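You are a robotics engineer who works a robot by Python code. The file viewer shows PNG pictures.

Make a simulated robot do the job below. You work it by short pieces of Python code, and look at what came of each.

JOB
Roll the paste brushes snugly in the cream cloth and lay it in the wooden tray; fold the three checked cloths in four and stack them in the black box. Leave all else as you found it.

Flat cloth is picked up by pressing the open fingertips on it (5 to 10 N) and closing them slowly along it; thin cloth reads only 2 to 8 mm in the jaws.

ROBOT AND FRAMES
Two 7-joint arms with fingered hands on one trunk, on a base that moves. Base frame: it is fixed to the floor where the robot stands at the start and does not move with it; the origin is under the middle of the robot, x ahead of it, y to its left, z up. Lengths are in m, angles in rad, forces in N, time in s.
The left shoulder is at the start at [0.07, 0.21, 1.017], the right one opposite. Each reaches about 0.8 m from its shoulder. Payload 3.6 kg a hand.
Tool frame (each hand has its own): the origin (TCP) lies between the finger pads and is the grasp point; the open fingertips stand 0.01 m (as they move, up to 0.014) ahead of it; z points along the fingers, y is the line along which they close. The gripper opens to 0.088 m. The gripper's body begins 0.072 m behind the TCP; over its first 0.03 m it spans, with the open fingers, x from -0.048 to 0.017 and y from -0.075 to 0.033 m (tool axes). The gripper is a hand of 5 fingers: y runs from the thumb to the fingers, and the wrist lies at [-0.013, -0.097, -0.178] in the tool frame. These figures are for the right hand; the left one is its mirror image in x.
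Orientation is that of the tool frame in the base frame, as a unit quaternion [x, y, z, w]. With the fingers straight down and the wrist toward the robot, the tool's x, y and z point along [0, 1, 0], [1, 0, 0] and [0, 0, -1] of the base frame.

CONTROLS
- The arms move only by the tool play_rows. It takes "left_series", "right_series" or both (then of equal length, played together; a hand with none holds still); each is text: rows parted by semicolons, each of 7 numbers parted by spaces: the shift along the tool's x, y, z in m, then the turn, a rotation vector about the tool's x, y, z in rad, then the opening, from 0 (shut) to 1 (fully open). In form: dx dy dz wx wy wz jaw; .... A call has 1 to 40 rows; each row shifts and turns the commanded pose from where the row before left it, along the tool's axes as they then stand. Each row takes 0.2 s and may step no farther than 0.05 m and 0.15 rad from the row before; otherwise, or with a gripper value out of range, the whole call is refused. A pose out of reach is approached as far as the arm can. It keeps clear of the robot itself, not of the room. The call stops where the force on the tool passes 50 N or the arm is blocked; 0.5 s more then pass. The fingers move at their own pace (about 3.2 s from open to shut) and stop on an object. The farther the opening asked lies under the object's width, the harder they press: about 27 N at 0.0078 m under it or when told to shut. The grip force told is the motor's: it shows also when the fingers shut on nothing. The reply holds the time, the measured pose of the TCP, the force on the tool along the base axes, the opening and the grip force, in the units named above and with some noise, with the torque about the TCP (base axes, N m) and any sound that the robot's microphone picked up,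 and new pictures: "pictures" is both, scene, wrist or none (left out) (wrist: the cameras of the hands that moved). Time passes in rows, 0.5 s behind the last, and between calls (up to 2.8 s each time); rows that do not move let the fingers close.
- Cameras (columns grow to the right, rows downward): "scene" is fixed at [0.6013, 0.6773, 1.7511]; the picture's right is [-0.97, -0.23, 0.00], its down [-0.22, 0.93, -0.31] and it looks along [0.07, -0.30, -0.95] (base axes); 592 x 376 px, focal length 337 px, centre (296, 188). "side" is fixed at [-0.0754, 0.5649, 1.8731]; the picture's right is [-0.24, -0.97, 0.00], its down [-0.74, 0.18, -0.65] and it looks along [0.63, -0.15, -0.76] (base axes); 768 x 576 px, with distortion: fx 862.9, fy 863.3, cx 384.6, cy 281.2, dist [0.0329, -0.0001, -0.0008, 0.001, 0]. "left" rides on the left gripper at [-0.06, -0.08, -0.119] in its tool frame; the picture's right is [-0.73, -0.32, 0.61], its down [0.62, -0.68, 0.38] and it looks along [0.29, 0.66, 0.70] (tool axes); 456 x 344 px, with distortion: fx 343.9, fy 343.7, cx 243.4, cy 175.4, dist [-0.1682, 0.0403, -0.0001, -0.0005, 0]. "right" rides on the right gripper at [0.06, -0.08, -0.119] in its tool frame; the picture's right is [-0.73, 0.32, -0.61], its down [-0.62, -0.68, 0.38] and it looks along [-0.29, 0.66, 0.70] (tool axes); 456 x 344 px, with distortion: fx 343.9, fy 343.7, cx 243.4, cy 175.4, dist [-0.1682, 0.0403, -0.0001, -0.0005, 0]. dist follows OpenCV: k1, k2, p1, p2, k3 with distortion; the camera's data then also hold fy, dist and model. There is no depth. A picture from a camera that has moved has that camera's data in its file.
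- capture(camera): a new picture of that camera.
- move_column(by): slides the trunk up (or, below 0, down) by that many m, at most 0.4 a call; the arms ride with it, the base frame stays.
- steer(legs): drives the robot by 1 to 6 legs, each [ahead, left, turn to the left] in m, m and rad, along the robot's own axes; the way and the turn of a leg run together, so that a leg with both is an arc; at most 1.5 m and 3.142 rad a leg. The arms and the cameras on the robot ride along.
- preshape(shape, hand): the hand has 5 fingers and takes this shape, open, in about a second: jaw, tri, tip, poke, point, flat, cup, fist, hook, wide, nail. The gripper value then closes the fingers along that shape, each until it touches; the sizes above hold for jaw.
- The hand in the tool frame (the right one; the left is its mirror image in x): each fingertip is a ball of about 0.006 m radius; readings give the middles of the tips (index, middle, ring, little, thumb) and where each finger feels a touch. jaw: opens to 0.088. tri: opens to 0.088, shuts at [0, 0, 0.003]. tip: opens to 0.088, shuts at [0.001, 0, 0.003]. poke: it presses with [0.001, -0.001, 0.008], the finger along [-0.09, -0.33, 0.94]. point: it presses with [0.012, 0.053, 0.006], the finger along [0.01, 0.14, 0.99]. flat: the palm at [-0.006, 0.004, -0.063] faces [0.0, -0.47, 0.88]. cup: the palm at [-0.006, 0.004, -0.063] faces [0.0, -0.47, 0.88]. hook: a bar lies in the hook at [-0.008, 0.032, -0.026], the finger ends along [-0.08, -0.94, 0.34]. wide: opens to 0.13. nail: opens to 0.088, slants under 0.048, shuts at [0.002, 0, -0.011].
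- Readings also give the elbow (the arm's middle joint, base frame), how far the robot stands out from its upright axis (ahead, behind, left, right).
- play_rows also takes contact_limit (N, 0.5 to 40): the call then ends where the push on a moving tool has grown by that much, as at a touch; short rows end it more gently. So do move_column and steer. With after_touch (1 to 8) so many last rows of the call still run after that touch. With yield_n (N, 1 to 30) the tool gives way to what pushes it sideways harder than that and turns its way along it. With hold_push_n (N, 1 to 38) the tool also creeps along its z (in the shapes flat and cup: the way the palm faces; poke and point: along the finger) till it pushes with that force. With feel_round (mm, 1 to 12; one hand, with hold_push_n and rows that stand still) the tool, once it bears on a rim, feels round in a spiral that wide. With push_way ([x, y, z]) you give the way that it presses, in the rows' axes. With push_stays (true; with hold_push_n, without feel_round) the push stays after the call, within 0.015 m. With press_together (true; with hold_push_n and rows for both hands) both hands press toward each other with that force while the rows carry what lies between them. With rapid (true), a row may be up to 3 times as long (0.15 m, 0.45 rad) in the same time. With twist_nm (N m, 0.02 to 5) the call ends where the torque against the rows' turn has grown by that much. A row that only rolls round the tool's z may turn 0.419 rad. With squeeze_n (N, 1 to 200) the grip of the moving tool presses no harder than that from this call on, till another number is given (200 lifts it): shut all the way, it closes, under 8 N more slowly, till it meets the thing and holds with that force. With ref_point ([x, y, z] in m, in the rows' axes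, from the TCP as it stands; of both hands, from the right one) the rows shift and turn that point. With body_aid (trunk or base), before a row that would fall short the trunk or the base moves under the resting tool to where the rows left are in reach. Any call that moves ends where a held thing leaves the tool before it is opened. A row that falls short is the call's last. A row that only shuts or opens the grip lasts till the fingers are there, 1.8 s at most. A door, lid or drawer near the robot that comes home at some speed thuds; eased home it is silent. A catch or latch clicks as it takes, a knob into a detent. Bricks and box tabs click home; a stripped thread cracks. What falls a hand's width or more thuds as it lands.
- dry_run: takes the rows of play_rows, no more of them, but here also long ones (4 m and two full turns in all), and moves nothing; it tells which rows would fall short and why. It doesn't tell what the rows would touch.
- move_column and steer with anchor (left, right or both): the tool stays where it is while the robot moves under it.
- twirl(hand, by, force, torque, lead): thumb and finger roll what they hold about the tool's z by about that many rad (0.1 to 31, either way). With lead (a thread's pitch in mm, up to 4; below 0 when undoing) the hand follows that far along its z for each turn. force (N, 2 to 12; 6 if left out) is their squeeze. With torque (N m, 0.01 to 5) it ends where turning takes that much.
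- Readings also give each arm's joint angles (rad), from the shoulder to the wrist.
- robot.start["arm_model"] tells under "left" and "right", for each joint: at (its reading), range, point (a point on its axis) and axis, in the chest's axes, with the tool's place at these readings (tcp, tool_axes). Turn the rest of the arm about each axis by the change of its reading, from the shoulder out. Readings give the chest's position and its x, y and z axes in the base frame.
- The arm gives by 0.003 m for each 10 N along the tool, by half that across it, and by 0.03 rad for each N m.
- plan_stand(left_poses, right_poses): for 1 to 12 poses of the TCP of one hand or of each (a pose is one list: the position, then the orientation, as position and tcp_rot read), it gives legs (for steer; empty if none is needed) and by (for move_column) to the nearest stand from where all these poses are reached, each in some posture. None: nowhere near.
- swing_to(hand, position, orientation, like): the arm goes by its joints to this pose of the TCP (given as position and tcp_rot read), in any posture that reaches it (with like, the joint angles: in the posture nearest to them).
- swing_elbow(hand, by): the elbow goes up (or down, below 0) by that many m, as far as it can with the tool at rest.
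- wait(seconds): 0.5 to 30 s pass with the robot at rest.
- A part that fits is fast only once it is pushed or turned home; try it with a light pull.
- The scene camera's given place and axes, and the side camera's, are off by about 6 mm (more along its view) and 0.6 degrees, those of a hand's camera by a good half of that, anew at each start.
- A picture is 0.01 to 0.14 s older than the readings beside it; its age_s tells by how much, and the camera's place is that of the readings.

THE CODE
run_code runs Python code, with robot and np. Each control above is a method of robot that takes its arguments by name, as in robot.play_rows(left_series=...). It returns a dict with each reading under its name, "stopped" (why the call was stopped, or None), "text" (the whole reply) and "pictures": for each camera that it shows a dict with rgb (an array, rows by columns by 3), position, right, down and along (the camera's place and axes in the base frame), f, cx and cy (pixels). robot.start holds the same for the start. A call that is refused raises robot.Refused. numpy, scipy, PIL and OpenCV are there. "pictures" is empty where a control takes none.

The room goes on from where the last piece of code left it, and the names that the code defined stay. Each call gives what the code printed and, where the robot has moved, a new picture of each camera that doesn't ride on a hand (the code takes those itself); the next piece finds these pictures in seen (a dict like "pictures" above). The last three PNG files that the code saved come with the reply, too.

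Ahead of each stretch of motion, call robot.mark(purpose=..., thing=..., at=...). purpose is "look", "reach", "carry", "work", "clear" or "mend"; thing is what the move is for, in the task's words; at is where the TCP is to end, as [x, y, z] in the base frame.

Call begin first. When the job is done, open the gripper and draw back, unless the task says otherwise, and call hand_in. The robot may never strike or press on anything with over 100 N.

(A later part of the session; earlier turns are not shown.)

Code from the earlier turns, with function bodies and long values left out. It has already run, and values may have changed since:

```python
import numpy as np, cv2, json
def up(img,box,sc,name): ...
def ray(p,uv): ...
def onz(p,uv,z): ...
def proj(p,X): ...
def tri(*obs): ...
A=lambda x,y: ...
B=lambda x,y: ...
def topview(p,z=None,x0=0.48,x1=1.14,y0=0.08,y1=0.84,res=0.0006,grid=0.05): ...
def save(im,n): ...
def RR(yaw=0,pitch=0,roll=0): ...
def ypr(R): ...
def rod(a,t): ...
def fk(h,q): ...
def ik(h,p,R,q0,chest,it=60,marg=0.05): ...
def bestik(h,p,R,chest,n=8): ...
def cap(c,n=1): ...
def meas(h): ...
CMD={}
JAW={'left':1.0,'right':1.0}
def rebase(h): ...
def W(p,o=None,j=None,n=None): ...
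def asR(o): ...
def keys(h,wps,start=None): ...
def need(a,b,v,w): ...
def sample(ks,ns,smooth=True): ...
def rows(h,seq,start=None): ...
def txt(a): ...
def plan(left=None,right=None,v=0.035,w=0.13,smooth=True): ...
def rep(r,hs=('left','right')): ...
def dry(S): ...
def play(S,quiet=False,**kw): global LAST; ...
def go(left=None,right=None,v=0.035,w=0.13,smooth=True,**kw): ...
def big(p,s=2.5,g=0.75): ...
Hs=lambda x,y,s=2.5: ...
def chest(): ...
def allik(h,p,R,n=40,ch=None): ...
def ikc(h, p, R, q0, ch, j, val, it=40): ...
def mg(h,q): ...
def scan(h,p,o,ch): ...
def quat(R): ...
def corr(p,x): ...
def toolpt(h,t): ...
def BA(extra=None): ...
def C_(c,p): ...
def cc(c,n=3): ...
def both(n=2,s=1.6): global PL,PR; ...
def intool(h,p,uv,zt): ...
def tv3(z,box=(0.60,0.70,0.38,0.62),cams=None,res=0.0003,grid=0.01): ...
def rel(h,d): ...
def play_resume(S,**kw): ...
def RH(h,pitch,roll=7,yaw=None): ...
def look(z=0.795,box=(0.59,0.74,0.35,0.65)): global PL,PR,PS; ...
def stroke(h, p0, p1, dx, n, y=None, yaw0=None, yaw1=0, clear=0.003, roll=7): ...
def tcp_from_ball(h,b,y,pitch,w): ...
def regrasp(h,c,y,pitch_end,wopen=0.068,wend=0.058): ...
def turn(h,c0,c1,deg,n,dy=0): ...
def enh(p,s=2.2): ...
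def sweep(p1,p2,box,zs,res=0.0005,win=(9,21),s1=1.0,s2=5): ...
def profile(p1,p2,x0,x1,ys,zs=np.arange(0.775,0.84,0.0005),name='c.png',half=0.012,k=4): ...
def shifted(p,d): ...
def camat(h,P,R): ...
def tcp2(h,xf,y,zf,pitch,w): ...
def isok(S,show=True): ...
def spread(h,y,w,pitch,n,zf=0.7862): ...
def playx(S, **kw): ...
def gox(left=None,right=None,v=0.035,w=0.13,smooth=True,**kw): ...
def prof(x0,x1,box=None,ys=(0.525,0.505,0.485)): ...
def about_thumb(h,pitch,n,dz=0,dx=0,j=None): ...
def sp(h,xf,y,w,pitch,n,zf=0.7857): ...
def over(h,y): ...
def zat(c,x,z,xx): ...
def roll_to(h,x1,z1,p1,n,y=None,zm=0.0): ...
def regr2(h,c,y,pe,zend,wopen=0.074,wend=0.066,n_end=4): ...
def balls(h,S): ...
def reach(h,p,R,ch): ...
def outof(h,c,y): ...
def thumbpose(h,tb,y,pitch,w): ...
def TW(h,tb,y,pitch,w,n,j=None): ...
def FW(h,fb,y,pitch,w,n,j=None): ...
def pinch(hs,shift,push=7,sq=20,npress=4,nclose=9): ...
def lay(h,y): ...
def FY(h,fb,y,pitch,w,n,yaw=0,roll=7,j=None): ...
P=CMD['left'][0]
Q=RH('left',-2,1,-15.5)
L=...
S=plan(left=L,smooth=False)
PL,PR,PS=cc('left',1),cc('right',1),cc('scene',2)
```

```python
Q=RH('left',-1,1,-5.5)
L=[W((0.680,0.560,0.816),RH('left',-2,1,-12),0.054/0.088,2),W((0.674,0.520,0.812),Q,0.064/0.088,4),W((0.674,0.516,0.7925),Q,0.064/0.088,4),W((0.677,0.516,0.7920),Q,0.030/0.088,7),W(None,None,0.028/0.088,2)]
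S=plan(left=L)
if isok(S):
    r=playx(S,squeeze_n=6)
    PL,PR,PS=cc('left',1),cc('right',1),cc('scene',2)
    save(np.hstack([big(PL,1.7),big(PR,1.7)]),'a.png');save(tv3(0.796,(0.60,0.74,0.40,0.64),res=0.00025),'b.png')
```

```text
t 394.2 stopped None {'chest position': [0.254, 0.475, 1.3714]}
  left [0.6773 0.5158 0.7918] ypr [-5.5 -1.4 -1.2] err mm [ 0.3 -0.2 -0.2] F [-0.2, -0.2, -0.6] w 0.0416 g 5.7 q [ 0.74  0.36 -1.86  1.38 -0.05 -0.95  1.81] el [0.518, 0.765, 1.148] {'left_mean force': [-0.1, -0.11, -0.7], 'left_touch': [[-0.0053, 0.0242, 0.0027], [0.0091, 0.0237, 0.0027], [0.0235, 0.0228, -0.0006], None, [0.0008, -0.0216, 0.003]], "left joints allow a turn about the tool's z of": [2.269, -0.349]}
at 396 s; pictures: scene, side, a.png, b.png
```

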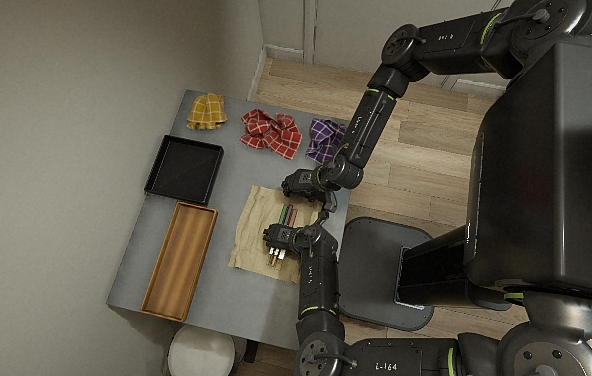

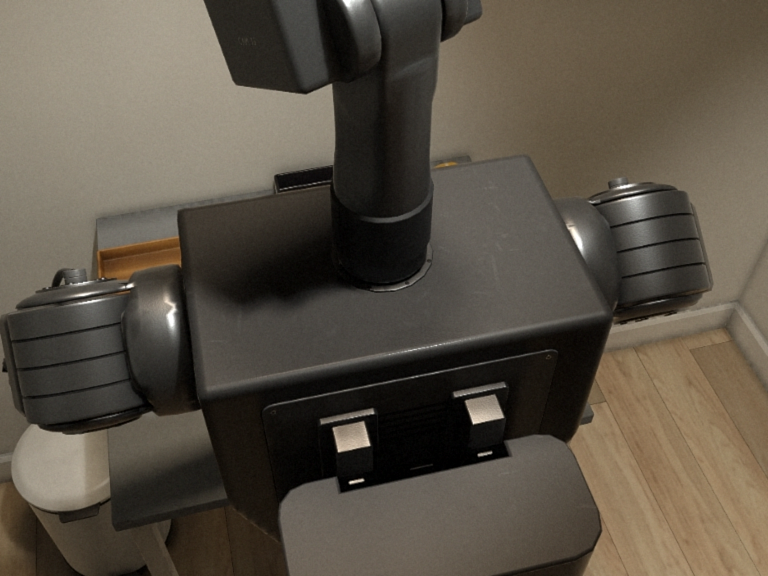

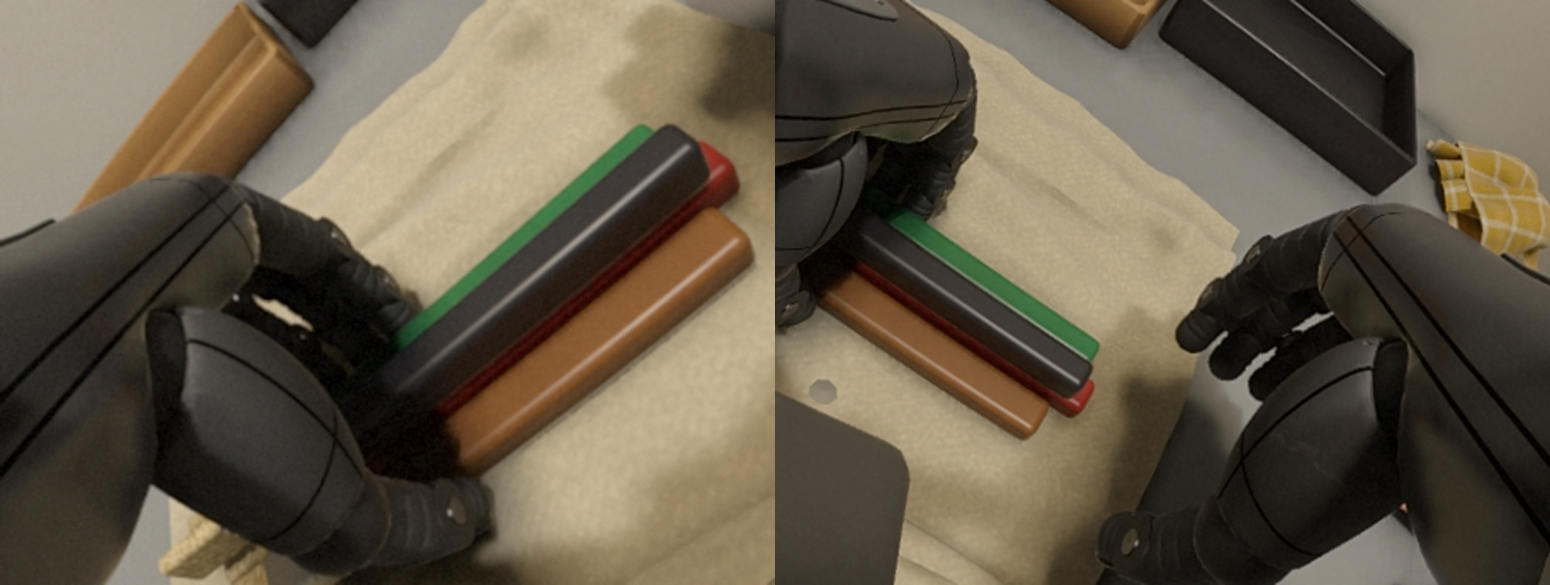

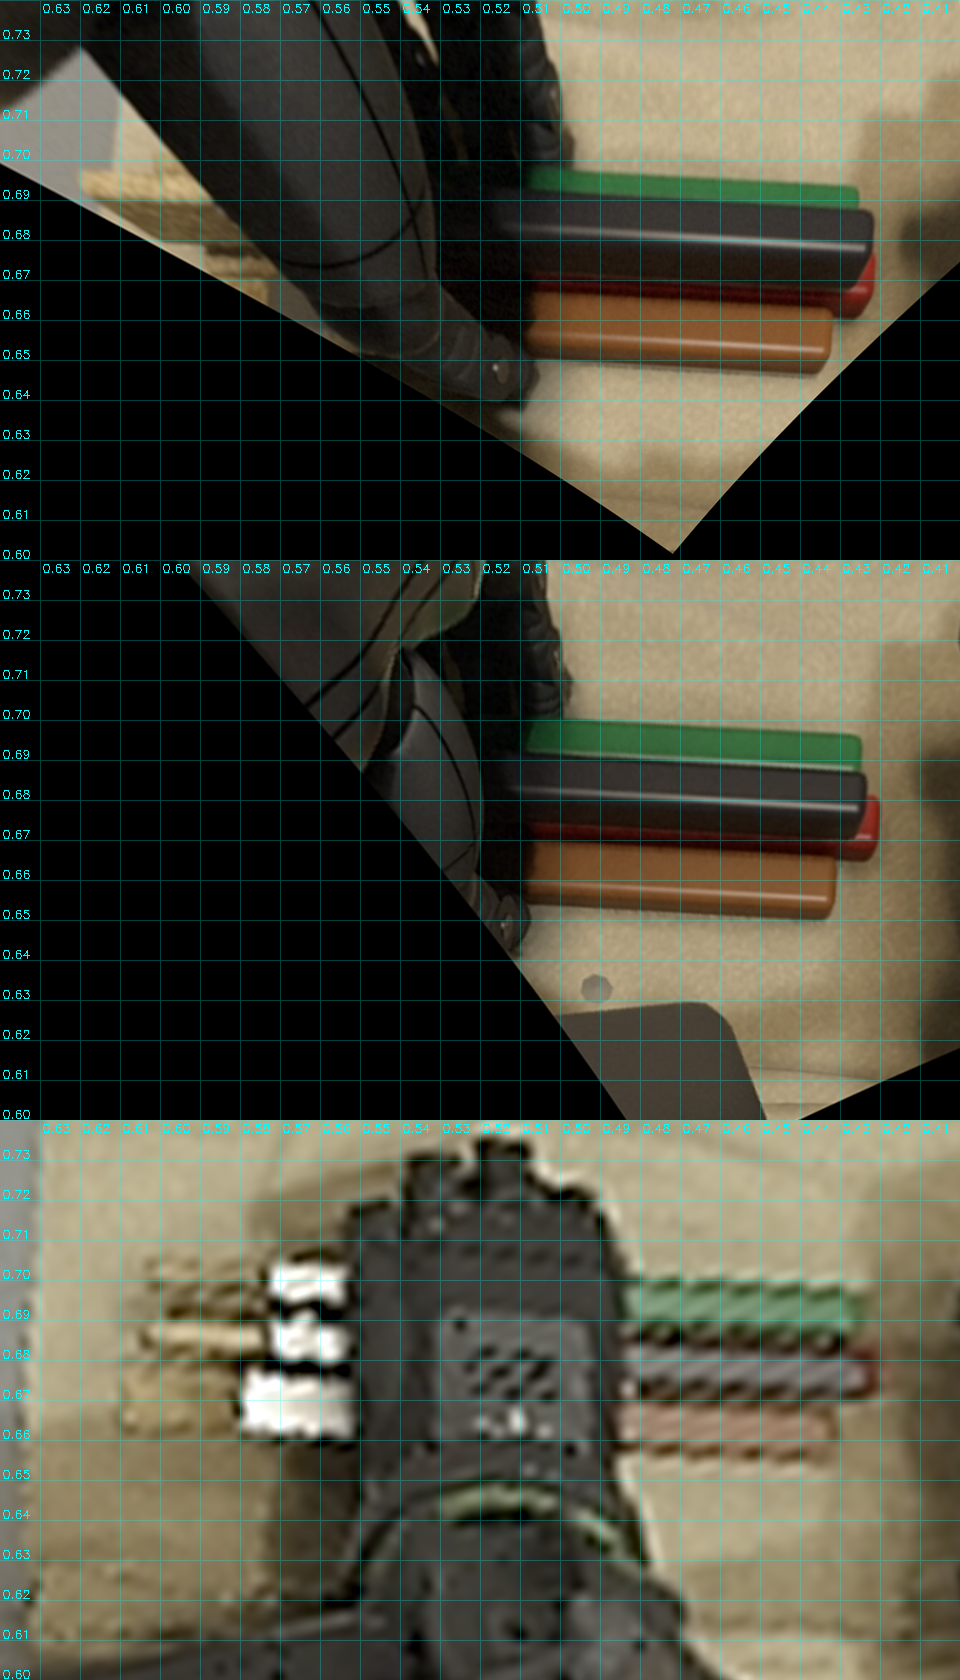

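```python
JAW['left']=0.028/0.088
P=CMD['left'][0];Q=RH('left',-1,1,-4)
L=[W(P+[-0.003,0,0.0012],None,None,1),W(P+[-0.021,0,0.0012],Q,None,5),W(P+[-0.021,0,0],Q,None,1),W(None,None,0.046/0.088,2),W(None,None,0.052/0.088,2),W(P+[-0.021,0.004,0.040],Q,0.054/0.088,3),
   W((0.640,0.555,0.838),RH('left',0,5,-4),0.036/0.088,3),W((0.619,0.578,0.826),RH('left',3,5,-4),0.012/0.088,4)]
Rr=[W(None,None,None,1),W((0.640,0.385,0.845),None,0.04/0.088,5),W(None,None,None,1),W(None,None,None,2),W(None,None,None,2),W(None,None,0.03/0.088,3),W((0.625,0.405,0.838),RH('right',2,5,-4),0.02/0.088,3),W((0.612,0.432,0.826),RH('right',3,5,-4),0.012/0.088,4)]
S=plan(L,Rr)
if isok(S):
    r=playx(S,squeeze_n=8)
    PL,PR,PS=cc('left',2),cc('right',2),cc('scene',3)
    save(np.hstack([big(PL,1.7),big(PR,1.7)]),'a.png');save(tv3(0.790,(0.56,0.70,0.38,0.65),res=0.00028),'b.png')
```

```text
t 403.3 stopped None {'chest position': [0.2536, 0.4756, 1.3716]}
  left [0.6186 0.5784 0.8257] ypr [-4.   2.7 -5. ] err mm [-0.4  0.4 -0.3] F [-0.4, -0.2, 0.3] w 0.0115 g 0.0 q [ 0.75  0.65 -1.88  1.76 -0.07 -0.99  1.85] el [0.494, 0.849, 1.176] {"left joints allow a turn about the tool's z of": [5.934, -0.524]}
  right [0.6122 0.4322 0.8254] ypr [-4.   2.7  4.9] err mm [ 0.2  0.2 -0.6] F [1.0, 0.1, -0.4] w 0.0141 g 0.0 q [ 0.52  0.48 -1.61  1.69 -0.1  -1.18  1.74] el [0.462, 0.149, 1.124] {"right joints allow a turn about the tool's z of": [0.349, -6.109]}
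at 403 s; pictures: scene, side, a.png, b.png
```

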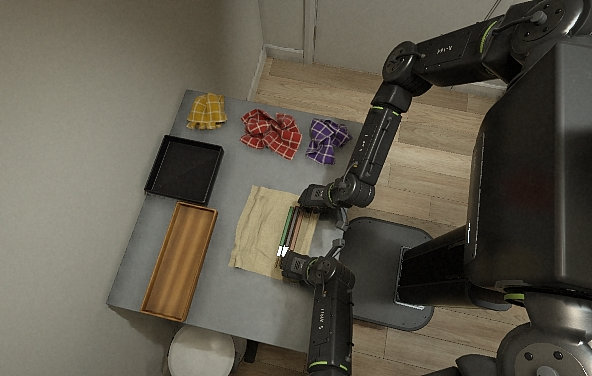

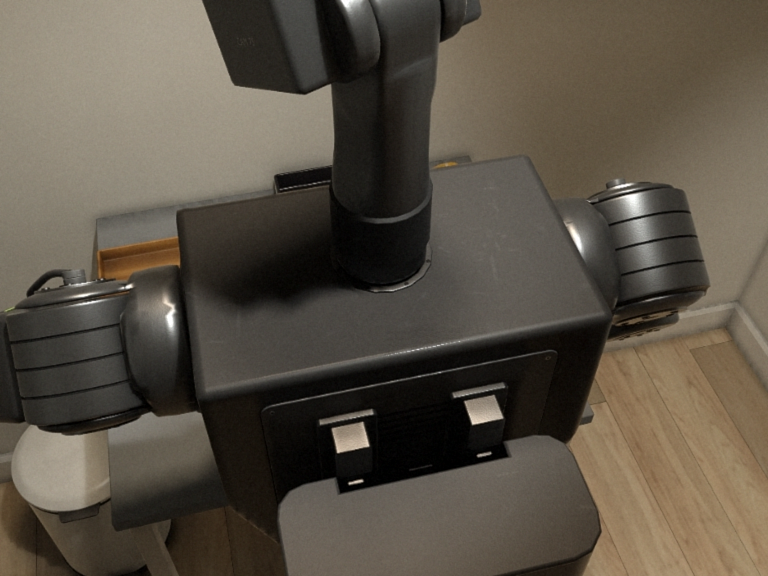

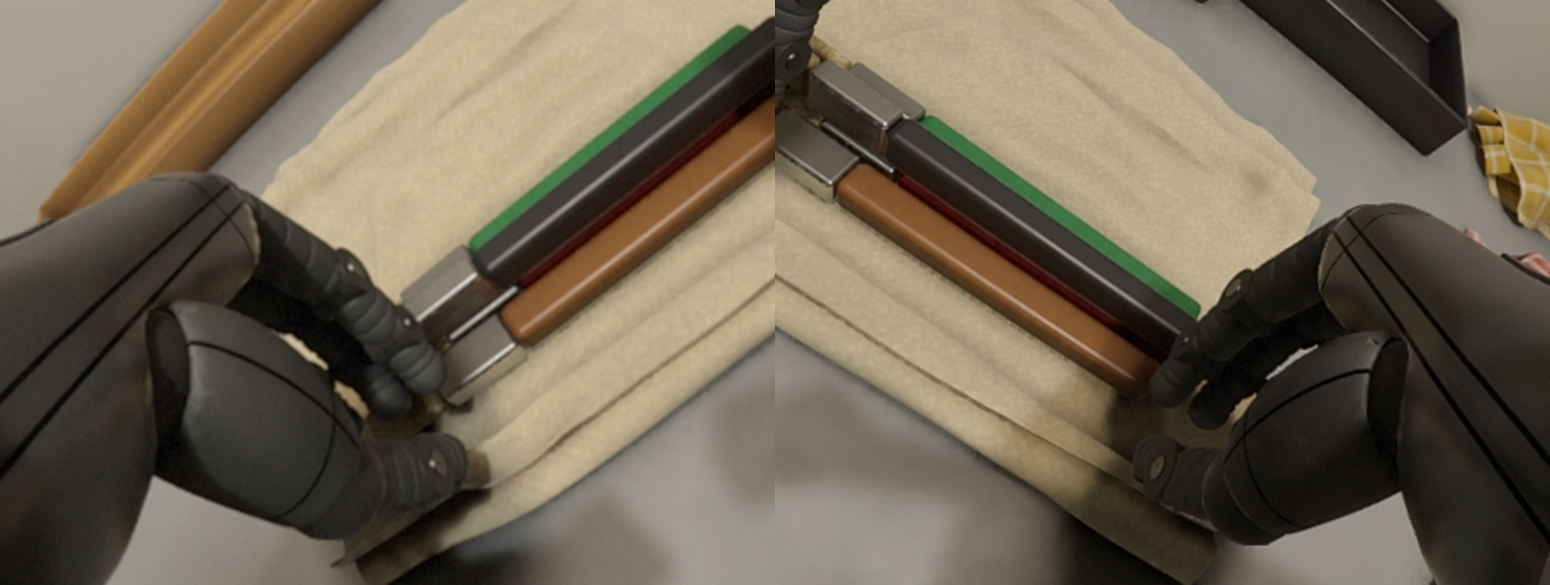

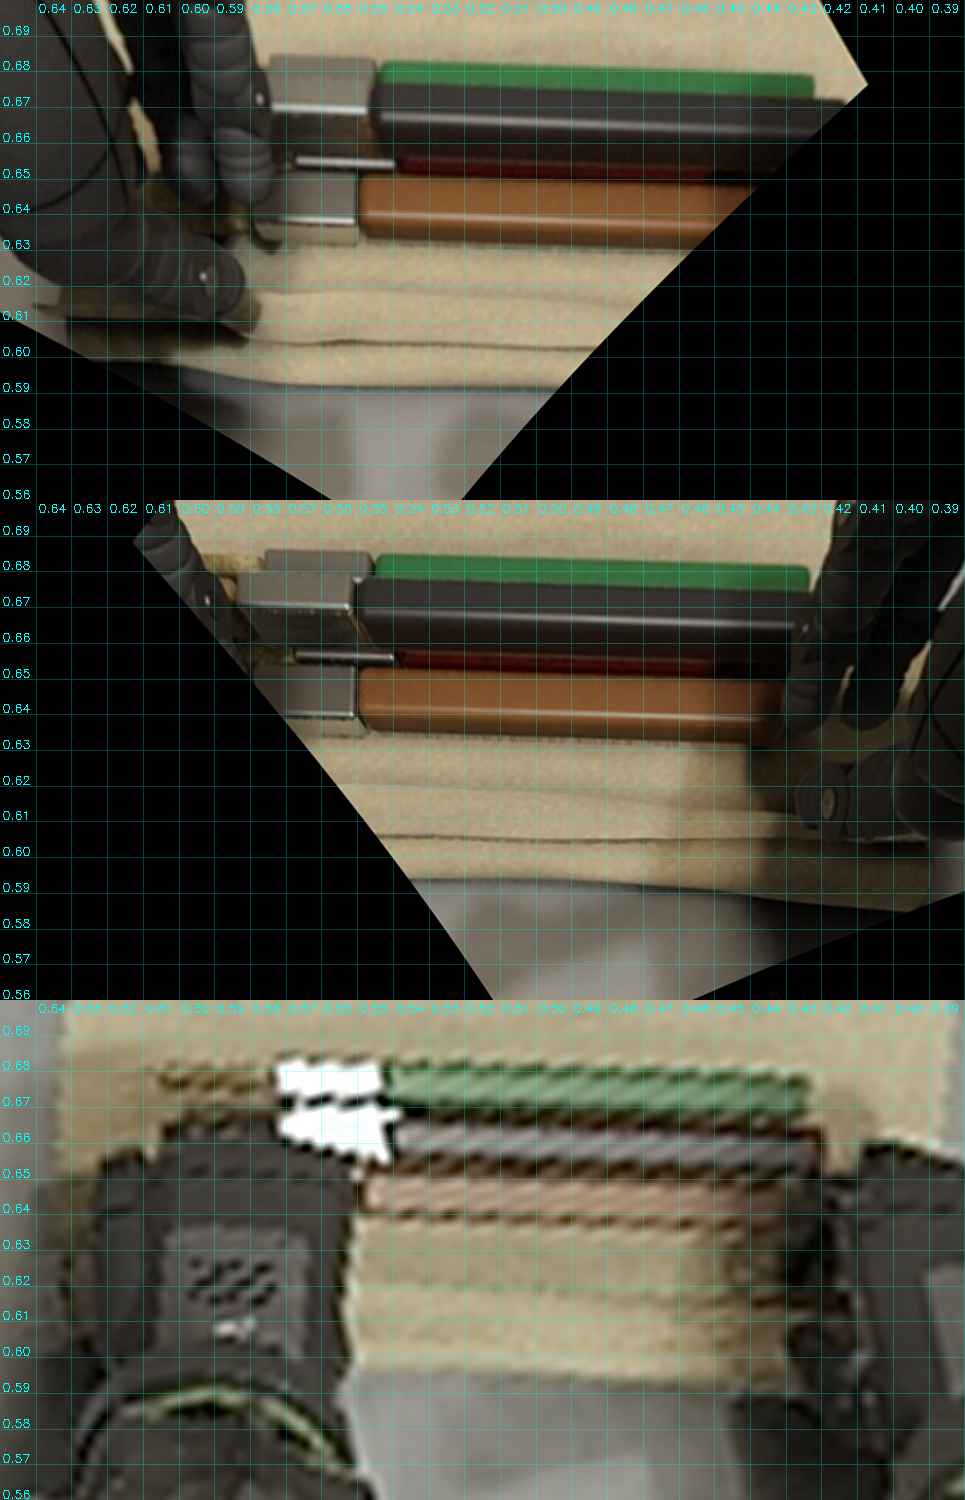

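```python
def BB(h,fb,tb,y,n,yaw=0,roll=5,j=None):
    # pose from the places (x,z) of the middle finger's ball and the thumb's ball
    fb=np.array(fb);tb=np.array(tb);d=fb-tb;dz=d[1]+0.009*np.sin(np.radians(roll))
    s=np.hypot(d[0],dz);pitch=-np.degrees(np.arctan2(dz,d[0]));w=max(0,s-0.013)
    Q=RH(h,pitch,roll,yaw);t=np.array([0,-w/2-0.0065,0.003]);p=np.array([tb[0],y,tb[1]])-Q@t
    return W(p,Q,w/0.088 if j is None else j,n)
L=[BB('left',(0.628,0.800),(0.6105,0.803),0.575,3,-3),BB('left',(0.628,0.7865),(0.6105,0.7893),0.575,3,-3),BB('left',(0.628,0.7865),(0.585,0.7885),0.576,5,-3),BB('left',(0.628,0.7865),(0.548,0.7865),0.578,7,-3)]
Rr=[BB('right',(0.625,0.800),(0.6075,0.803),0.432,3,-3),BB('right',(0.625,0.7865),(0.6075,0.7893),0.432,3,-3),BB('right',(0.625,0.7865),(0.582,0.7885),0.433,5,-3),BB('right',(0.625,0.7865),(0.545,0.7865),0.435,7,-3)]
S=plan(L,Rr,smooth=False)
if isok(S):
    r=playx(S)
    look(0.786,(0.51,0.72,0.35,0.68));print(r['left_fingertips'],r['right_fingertips'])
```

```text
t 407.6 stopped None {'chest position': [0.2527, 0.4757, 1.3712]}
  left [0.5877 0.5768 0.7901] ypr [-3.  -0.9 -5.1] err mm [-0.2  0.6  0.2] F [-0.1, -0.2, 0.5] w 0.0689 g 0.1 q [ 0.61  0.61 -1.87  1.67 -0.29 -1.01  1.98] el [0.469, 0.838, 1.148] {"left joints allow a turn about the tool's z of": [5.76, -0.698]}
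  right [0.5846 0.4333 0.7903] ypr [-3.  -0.9  5. ] err mm [-0.3  0.7  0.4] F [2.3, -0.1, 3.8] w 0.0695 g 0.1 q [ 0.43  0.44 -1.64  1.59 -0.3  -1.13  1.84] el [0.438, 0.158, 1.107] {'right_touch': [None, [-0.0129, 0.0476, 0.0099], None, None, None], "right joints allow a turn about the tool's z of": [0.873, -5.934]}
[[-0.0049, 0.0392, 0.0038], [0.0085, 0.0405, 0.0033], [0.0231, 0.0397, 0.0011], [0.0349, 0.0381, -0.0104], [-0.0002, -0.0403, 0.0026]] [[0.0048, 0.0387, 0.0032], [-0.0095, 0.0456, 0.0033], [-0.0229, 0.0393, 0.0], [-0.0354, 0.0397, -0.0121], [0.0002, -0.0396, 0.0025]]
at 408 s; pictures: scene, side, a.png, b.png
```

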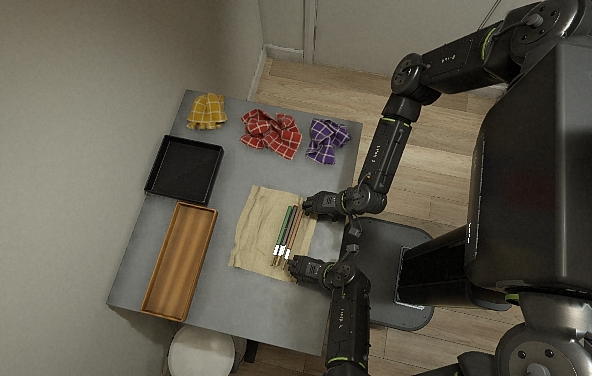

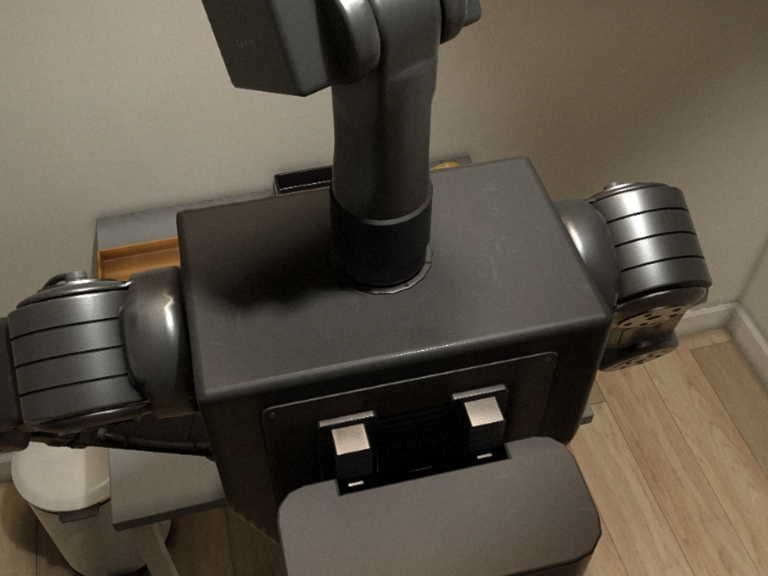

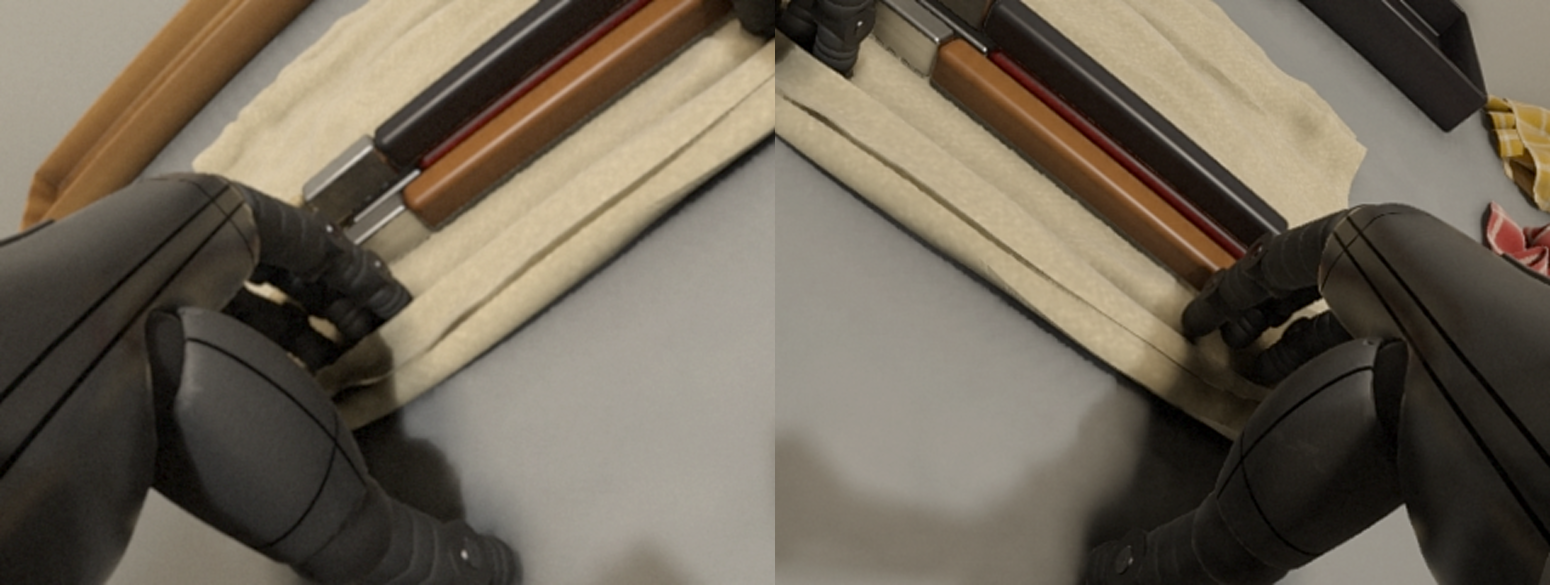

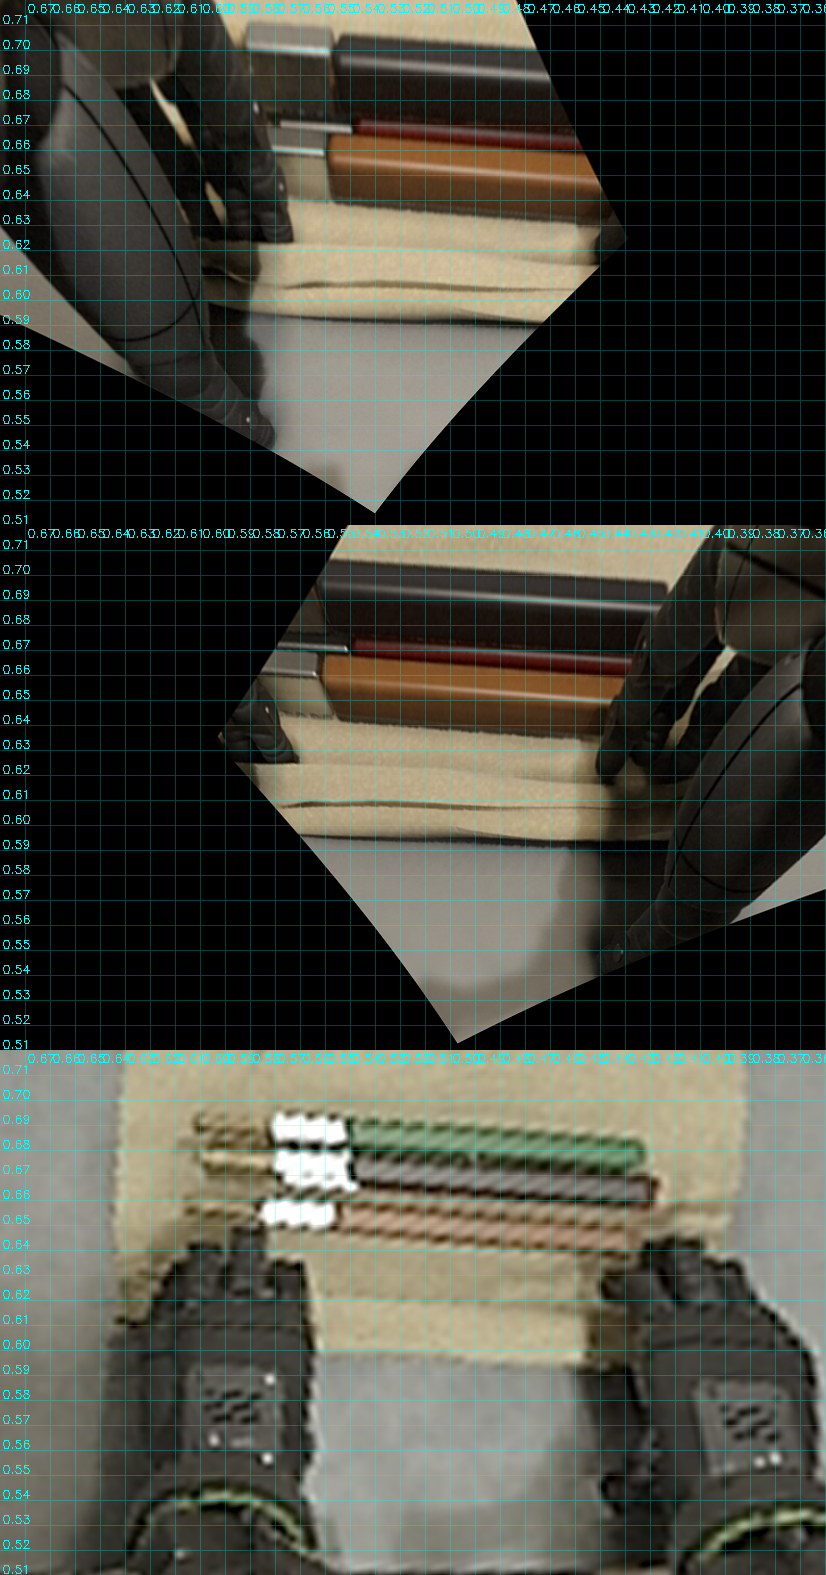

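```python
L=[BB('left',(0.627,0.7898),(0.556,0.792),0.577,2,-3),BB('left',(0.617,0.7905),(0.562,0.794),0.577,3,-3),BB('left',(0.604,0.7945),(0.566,0.798),0.577,3,-3)]
Rr=[BB('right',(0.622,0.7898),(0.552,0.792),0.434,2,-3),BB('right',(0.611,0.7905),(0.556,0.794),0.434,3,-3),BB('right',(0.597,0.7945),(0.559,0.798),0.434,3,-3)]
S=plan(L,Rr)
if isok(S):
    r=playx(S)
    look(0.792,(0.51,0.72,0.35,0.68))
```

```text
t 409.9 stopped None {'chest position': [0.2533, 0.4756, 1.3712]}
  left [0.5846 0.5767 0.7994] ypr [-3.   3.8 -5.2] err mm [-0.6  0.4 -0.2] F [0.1, -0.1, -0.2] w 0.0246 g 0.2 q [ 0.65  0.63 -1.87  1.72 -0.15 -1.    1.9 ] el [0.476, 0.843, 1.156] {"left joints allow a turn about the tool's z of": [5.76, -0.524]}
  right [0.5778 0.4329 0.7991] ypr [-3.   3.9  5.3] err mm [-0.4  0.2 -0.5] F [1.5, 0.3, -1.1] w 0.0258 g 0.0 q [ 0.45  0.47 -1.62  1.65 -0.18 -1.14  1.78] el [0.442, 0.151, 1.112] {"right joints allow a turn about the tool's z of": [0.349, -6.109]}
at 410 s; pictures: scene, side, a.png, b.png
```

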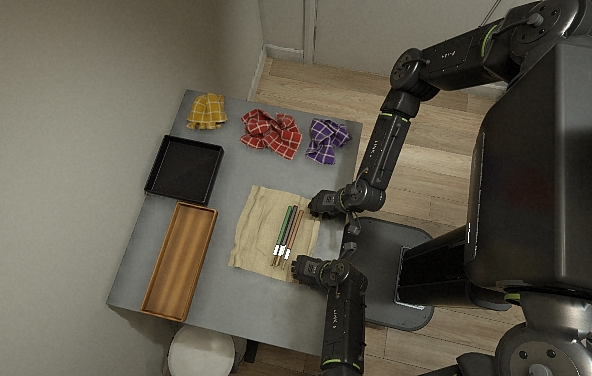

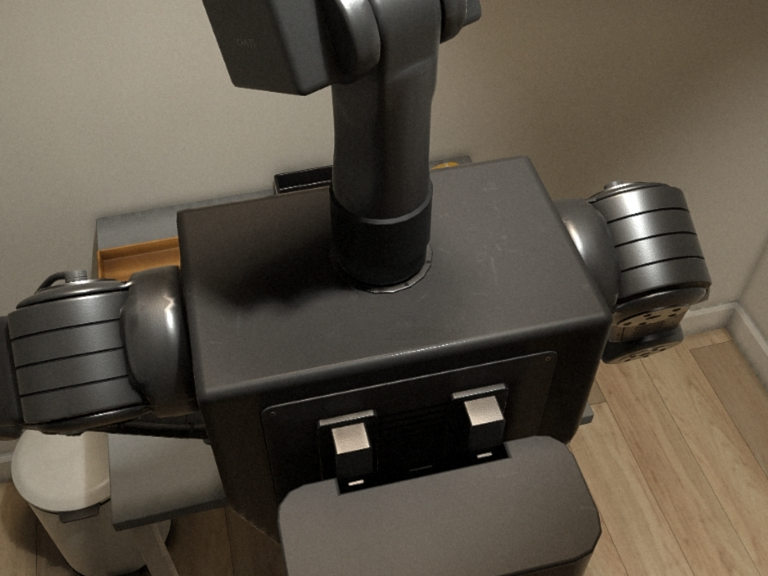

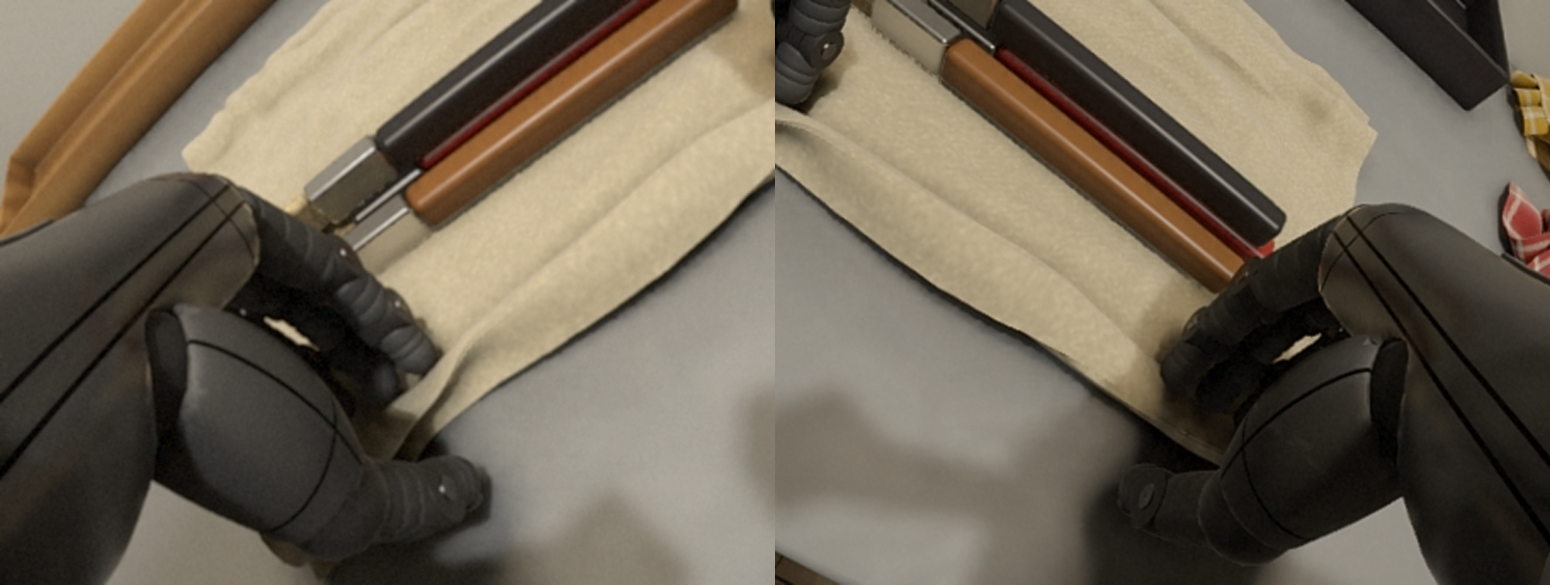

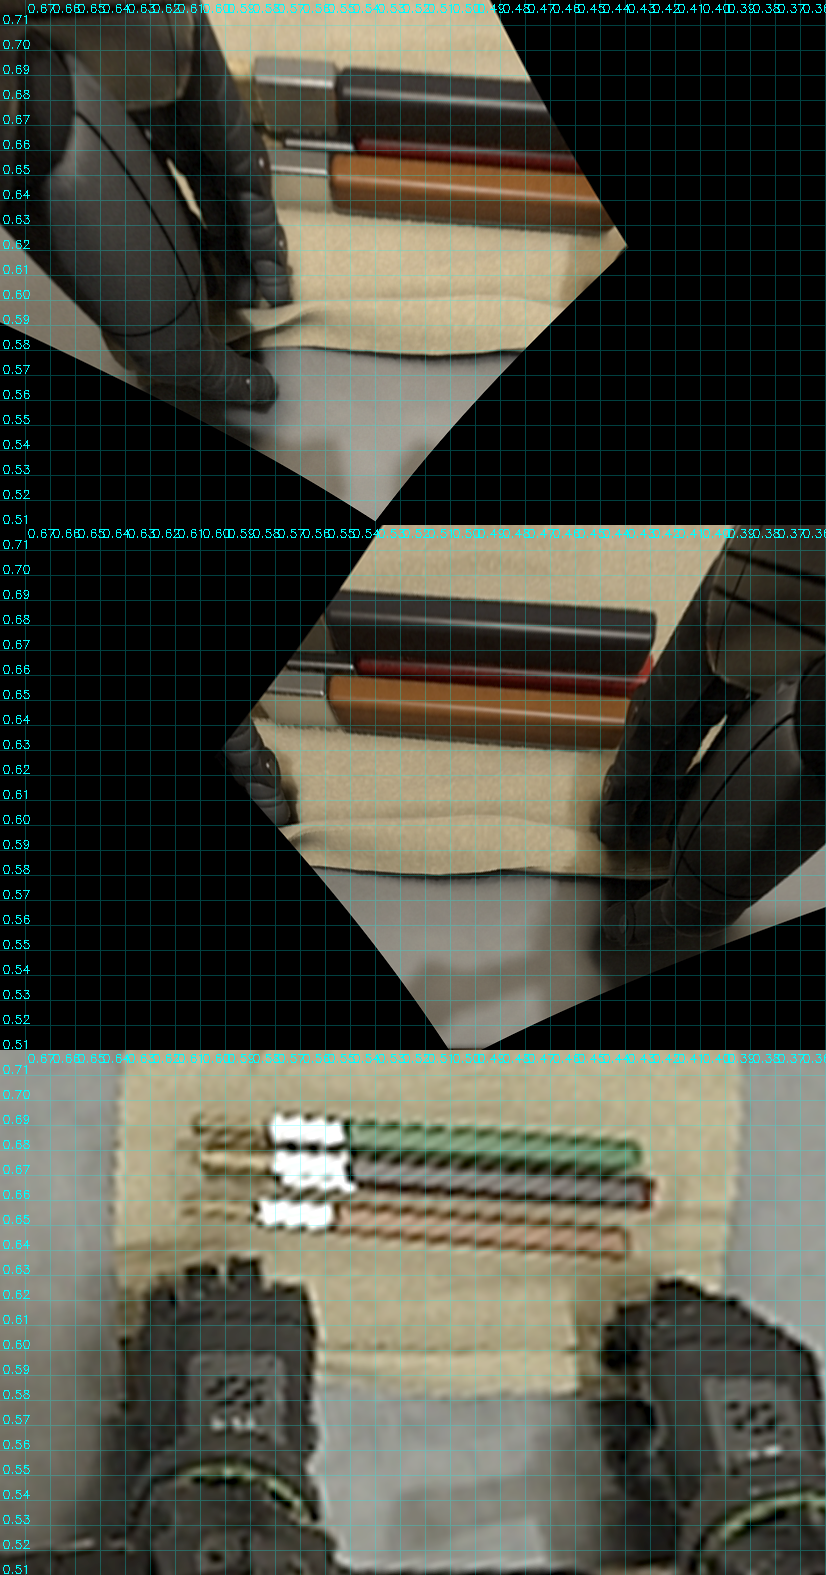

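```python
L=[BB('left',(0.608,0.7935),(0.566,0.798),0.577,1,-3),BB('left',(0.606,0.7890),(0.560,0.795),0.577,2,-3),BB('left',(0.572,0.7885),(0.535,0.794),0.578,6,-3)]
Rr=[BB('right',(0.607,0.7935),(0.563,0.798),0.434,1,-3),BB('right',(0.605,0.7890),(0.558,0.795),0.434,2,-3),BB('right',(0.567,0.7885),(0.530,0.794),0.435,6,-3)]
S=plan(L,Rr,smooth=False)
if isok(S):
    r=playx(S)
    look(0.786,(0.50,0.72,0.35,0.68))
```

```text
t 412.4 stopped None {'chest position': [0.2532, 0.4757, 1.3707]}
  left [0.5535 0.5775 0.7941] ypr [-3.   7.  -5.2] err mm [-0.4  0.2 -0.5] F [-0.5, -0.2, -0.1] w 0.0244 g 0.1 q [ 0.63  0.64 -1.9   1.76 -0.14 -1.02  1.91] el [0.47, 0.846, 1.153] {"left joints allow a turn about the tool's z of": [5.934, -0.524]}
  right [0.5488 0.4345 0.7941] ypr [-3.1  7.   4.9] err mm [-0.   0.7 -0.5] F [2.0, 0.6, 0.4] w 0.0252 g 0.1 q [ 0.42  0.48 -1.64  1.68 -0.15 -1.17  1.78] el [0.435, 0.15, 1.109] {"right joints allow a turn about the tool's z of": [0.349, -6.109]}
at 412 s; pictures: scene, side, a.png, b.png
```

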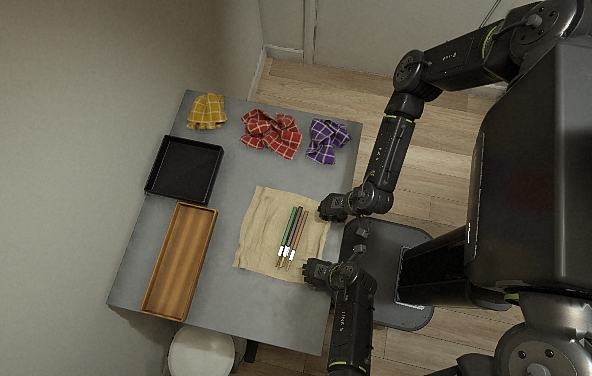

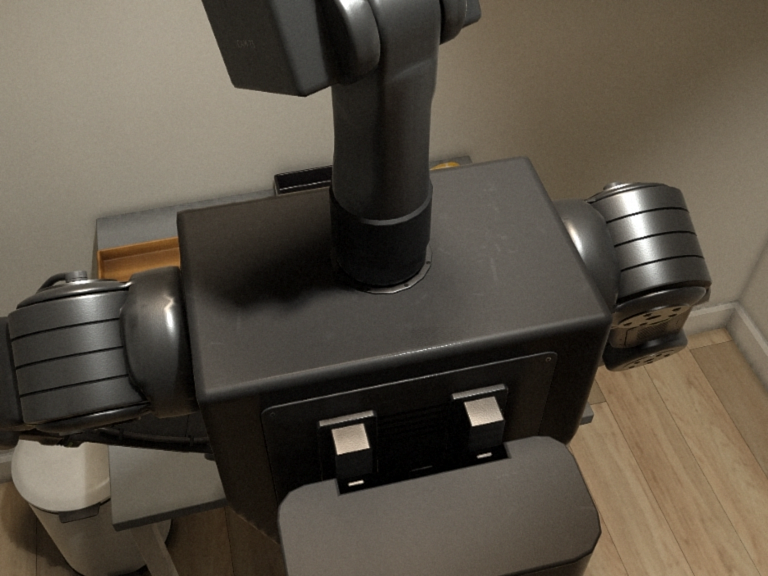

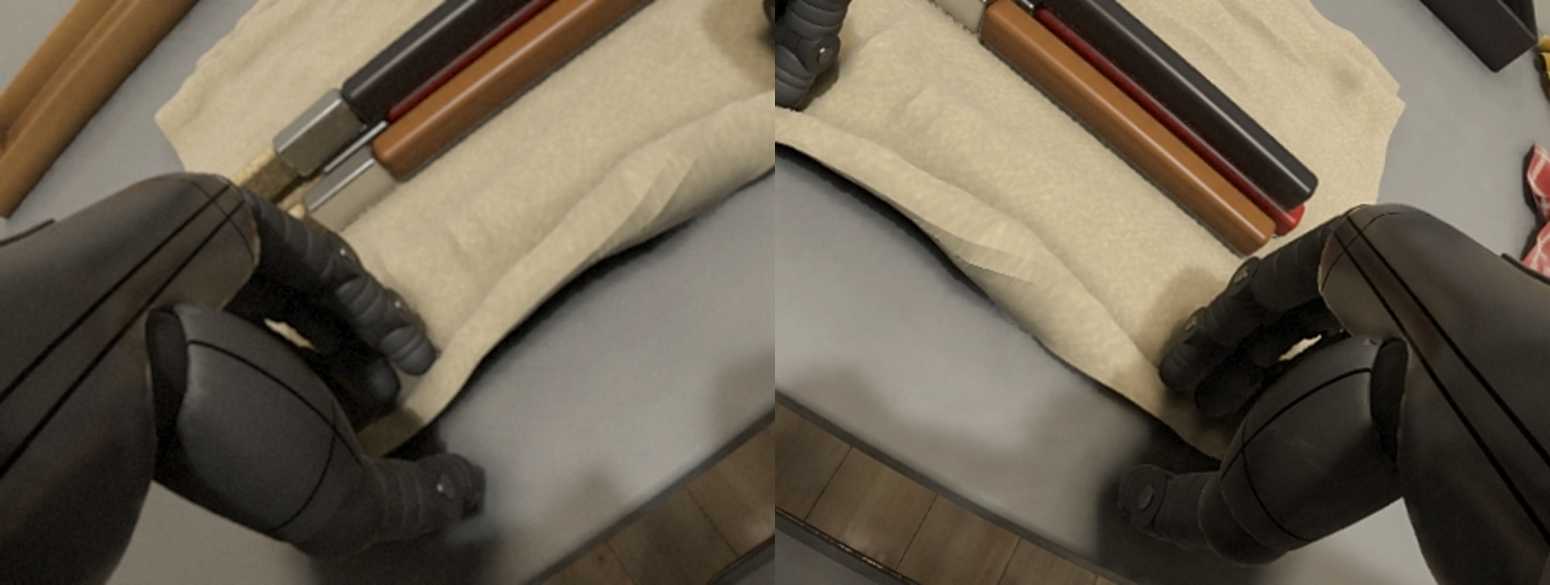

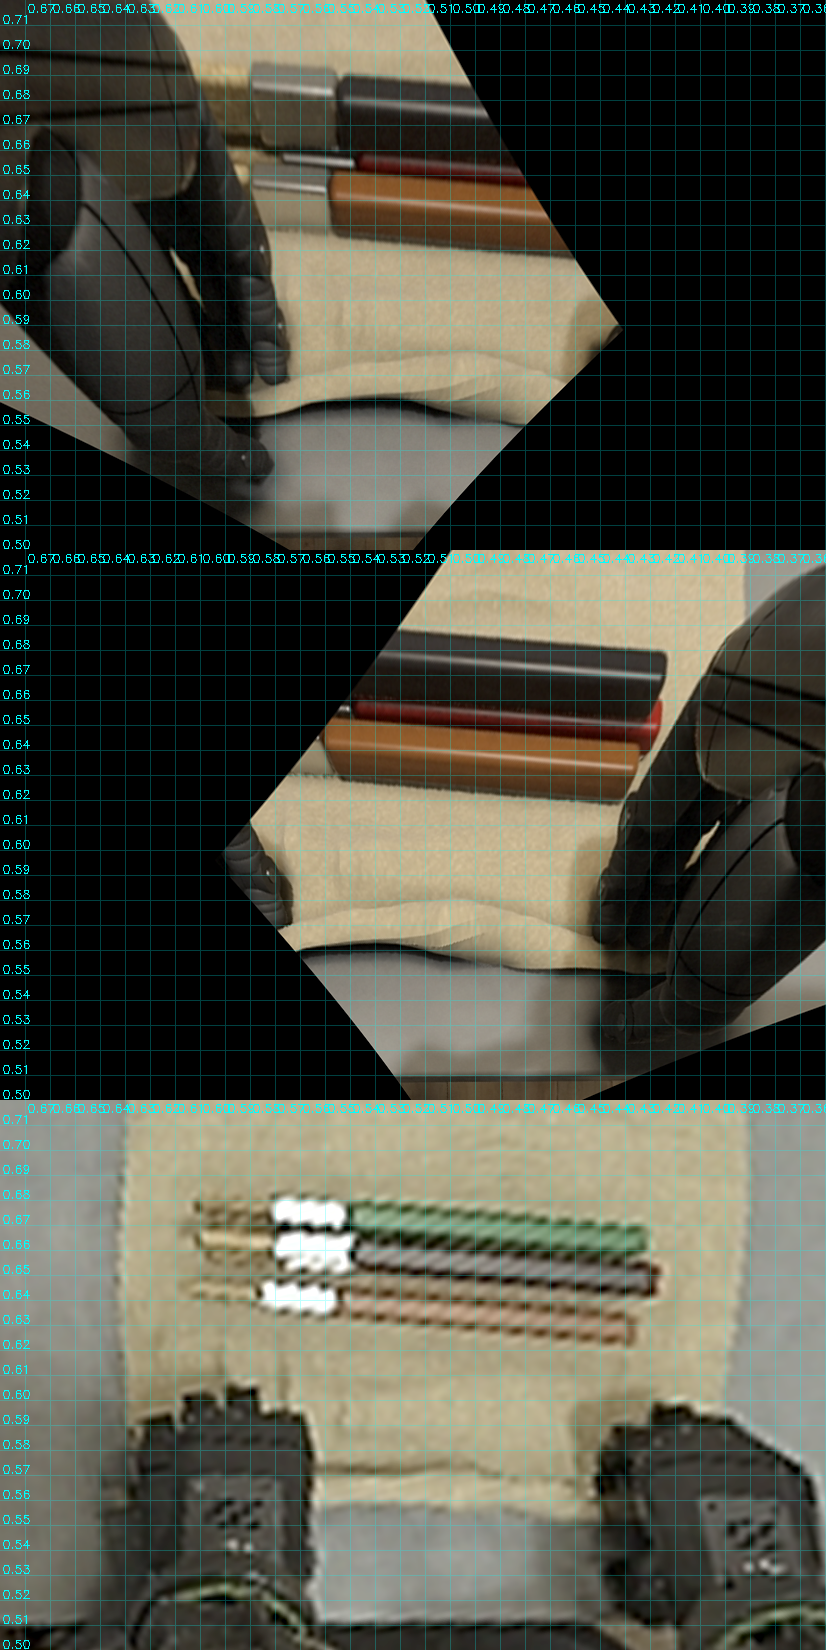

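```python
print(meas('left'), meas('right'))
print(CMD, JAW)
```

```text
(array([0.5535, 0.5775, 0.7941]), array([[ 0.0411,  0.9912, -0.1262],
       [ 0.9951, -0.052 , -0.0845],
       [-0.0904, -0.1221, -0.9884]])) (array([0.5488, 0.4345, 0.7941]), array([[ 0.0645,  0.991 , -0.1171],
       [ 0.9943, -0.0538,  0.0924],
       [ 0.0852, -0.1224, -0.9888]]))
{'left': (array([0.5539, 0.5773, 0.7946]), array([[ 0.0411,  0.9906, -0.1303],
       [ 0.9954, -0.0519, -0.0804],
       [-0.0865, -0.1264, -0.9882]])), 'right': (array([0.5488, 0.4338, 0.7946]), array([[ 0.0631,  0.9906, -0.1212],
       [ 0.9943, -0.0519,  0.0936],
       [ 0.0865, -0.1264, -0.9882]]))} {'left': np.float64(0.27612827001031226), 'right': np.float64(0.27612827001031226)}
at 412 s; pictures: none, as the robot has not moved
```

```python
look(0.785,(0.50,0.84,0.36,0.68))
save(big(PS,2),'c.png')
```

```text
at 412 s; pictures: a.png, c.png
```

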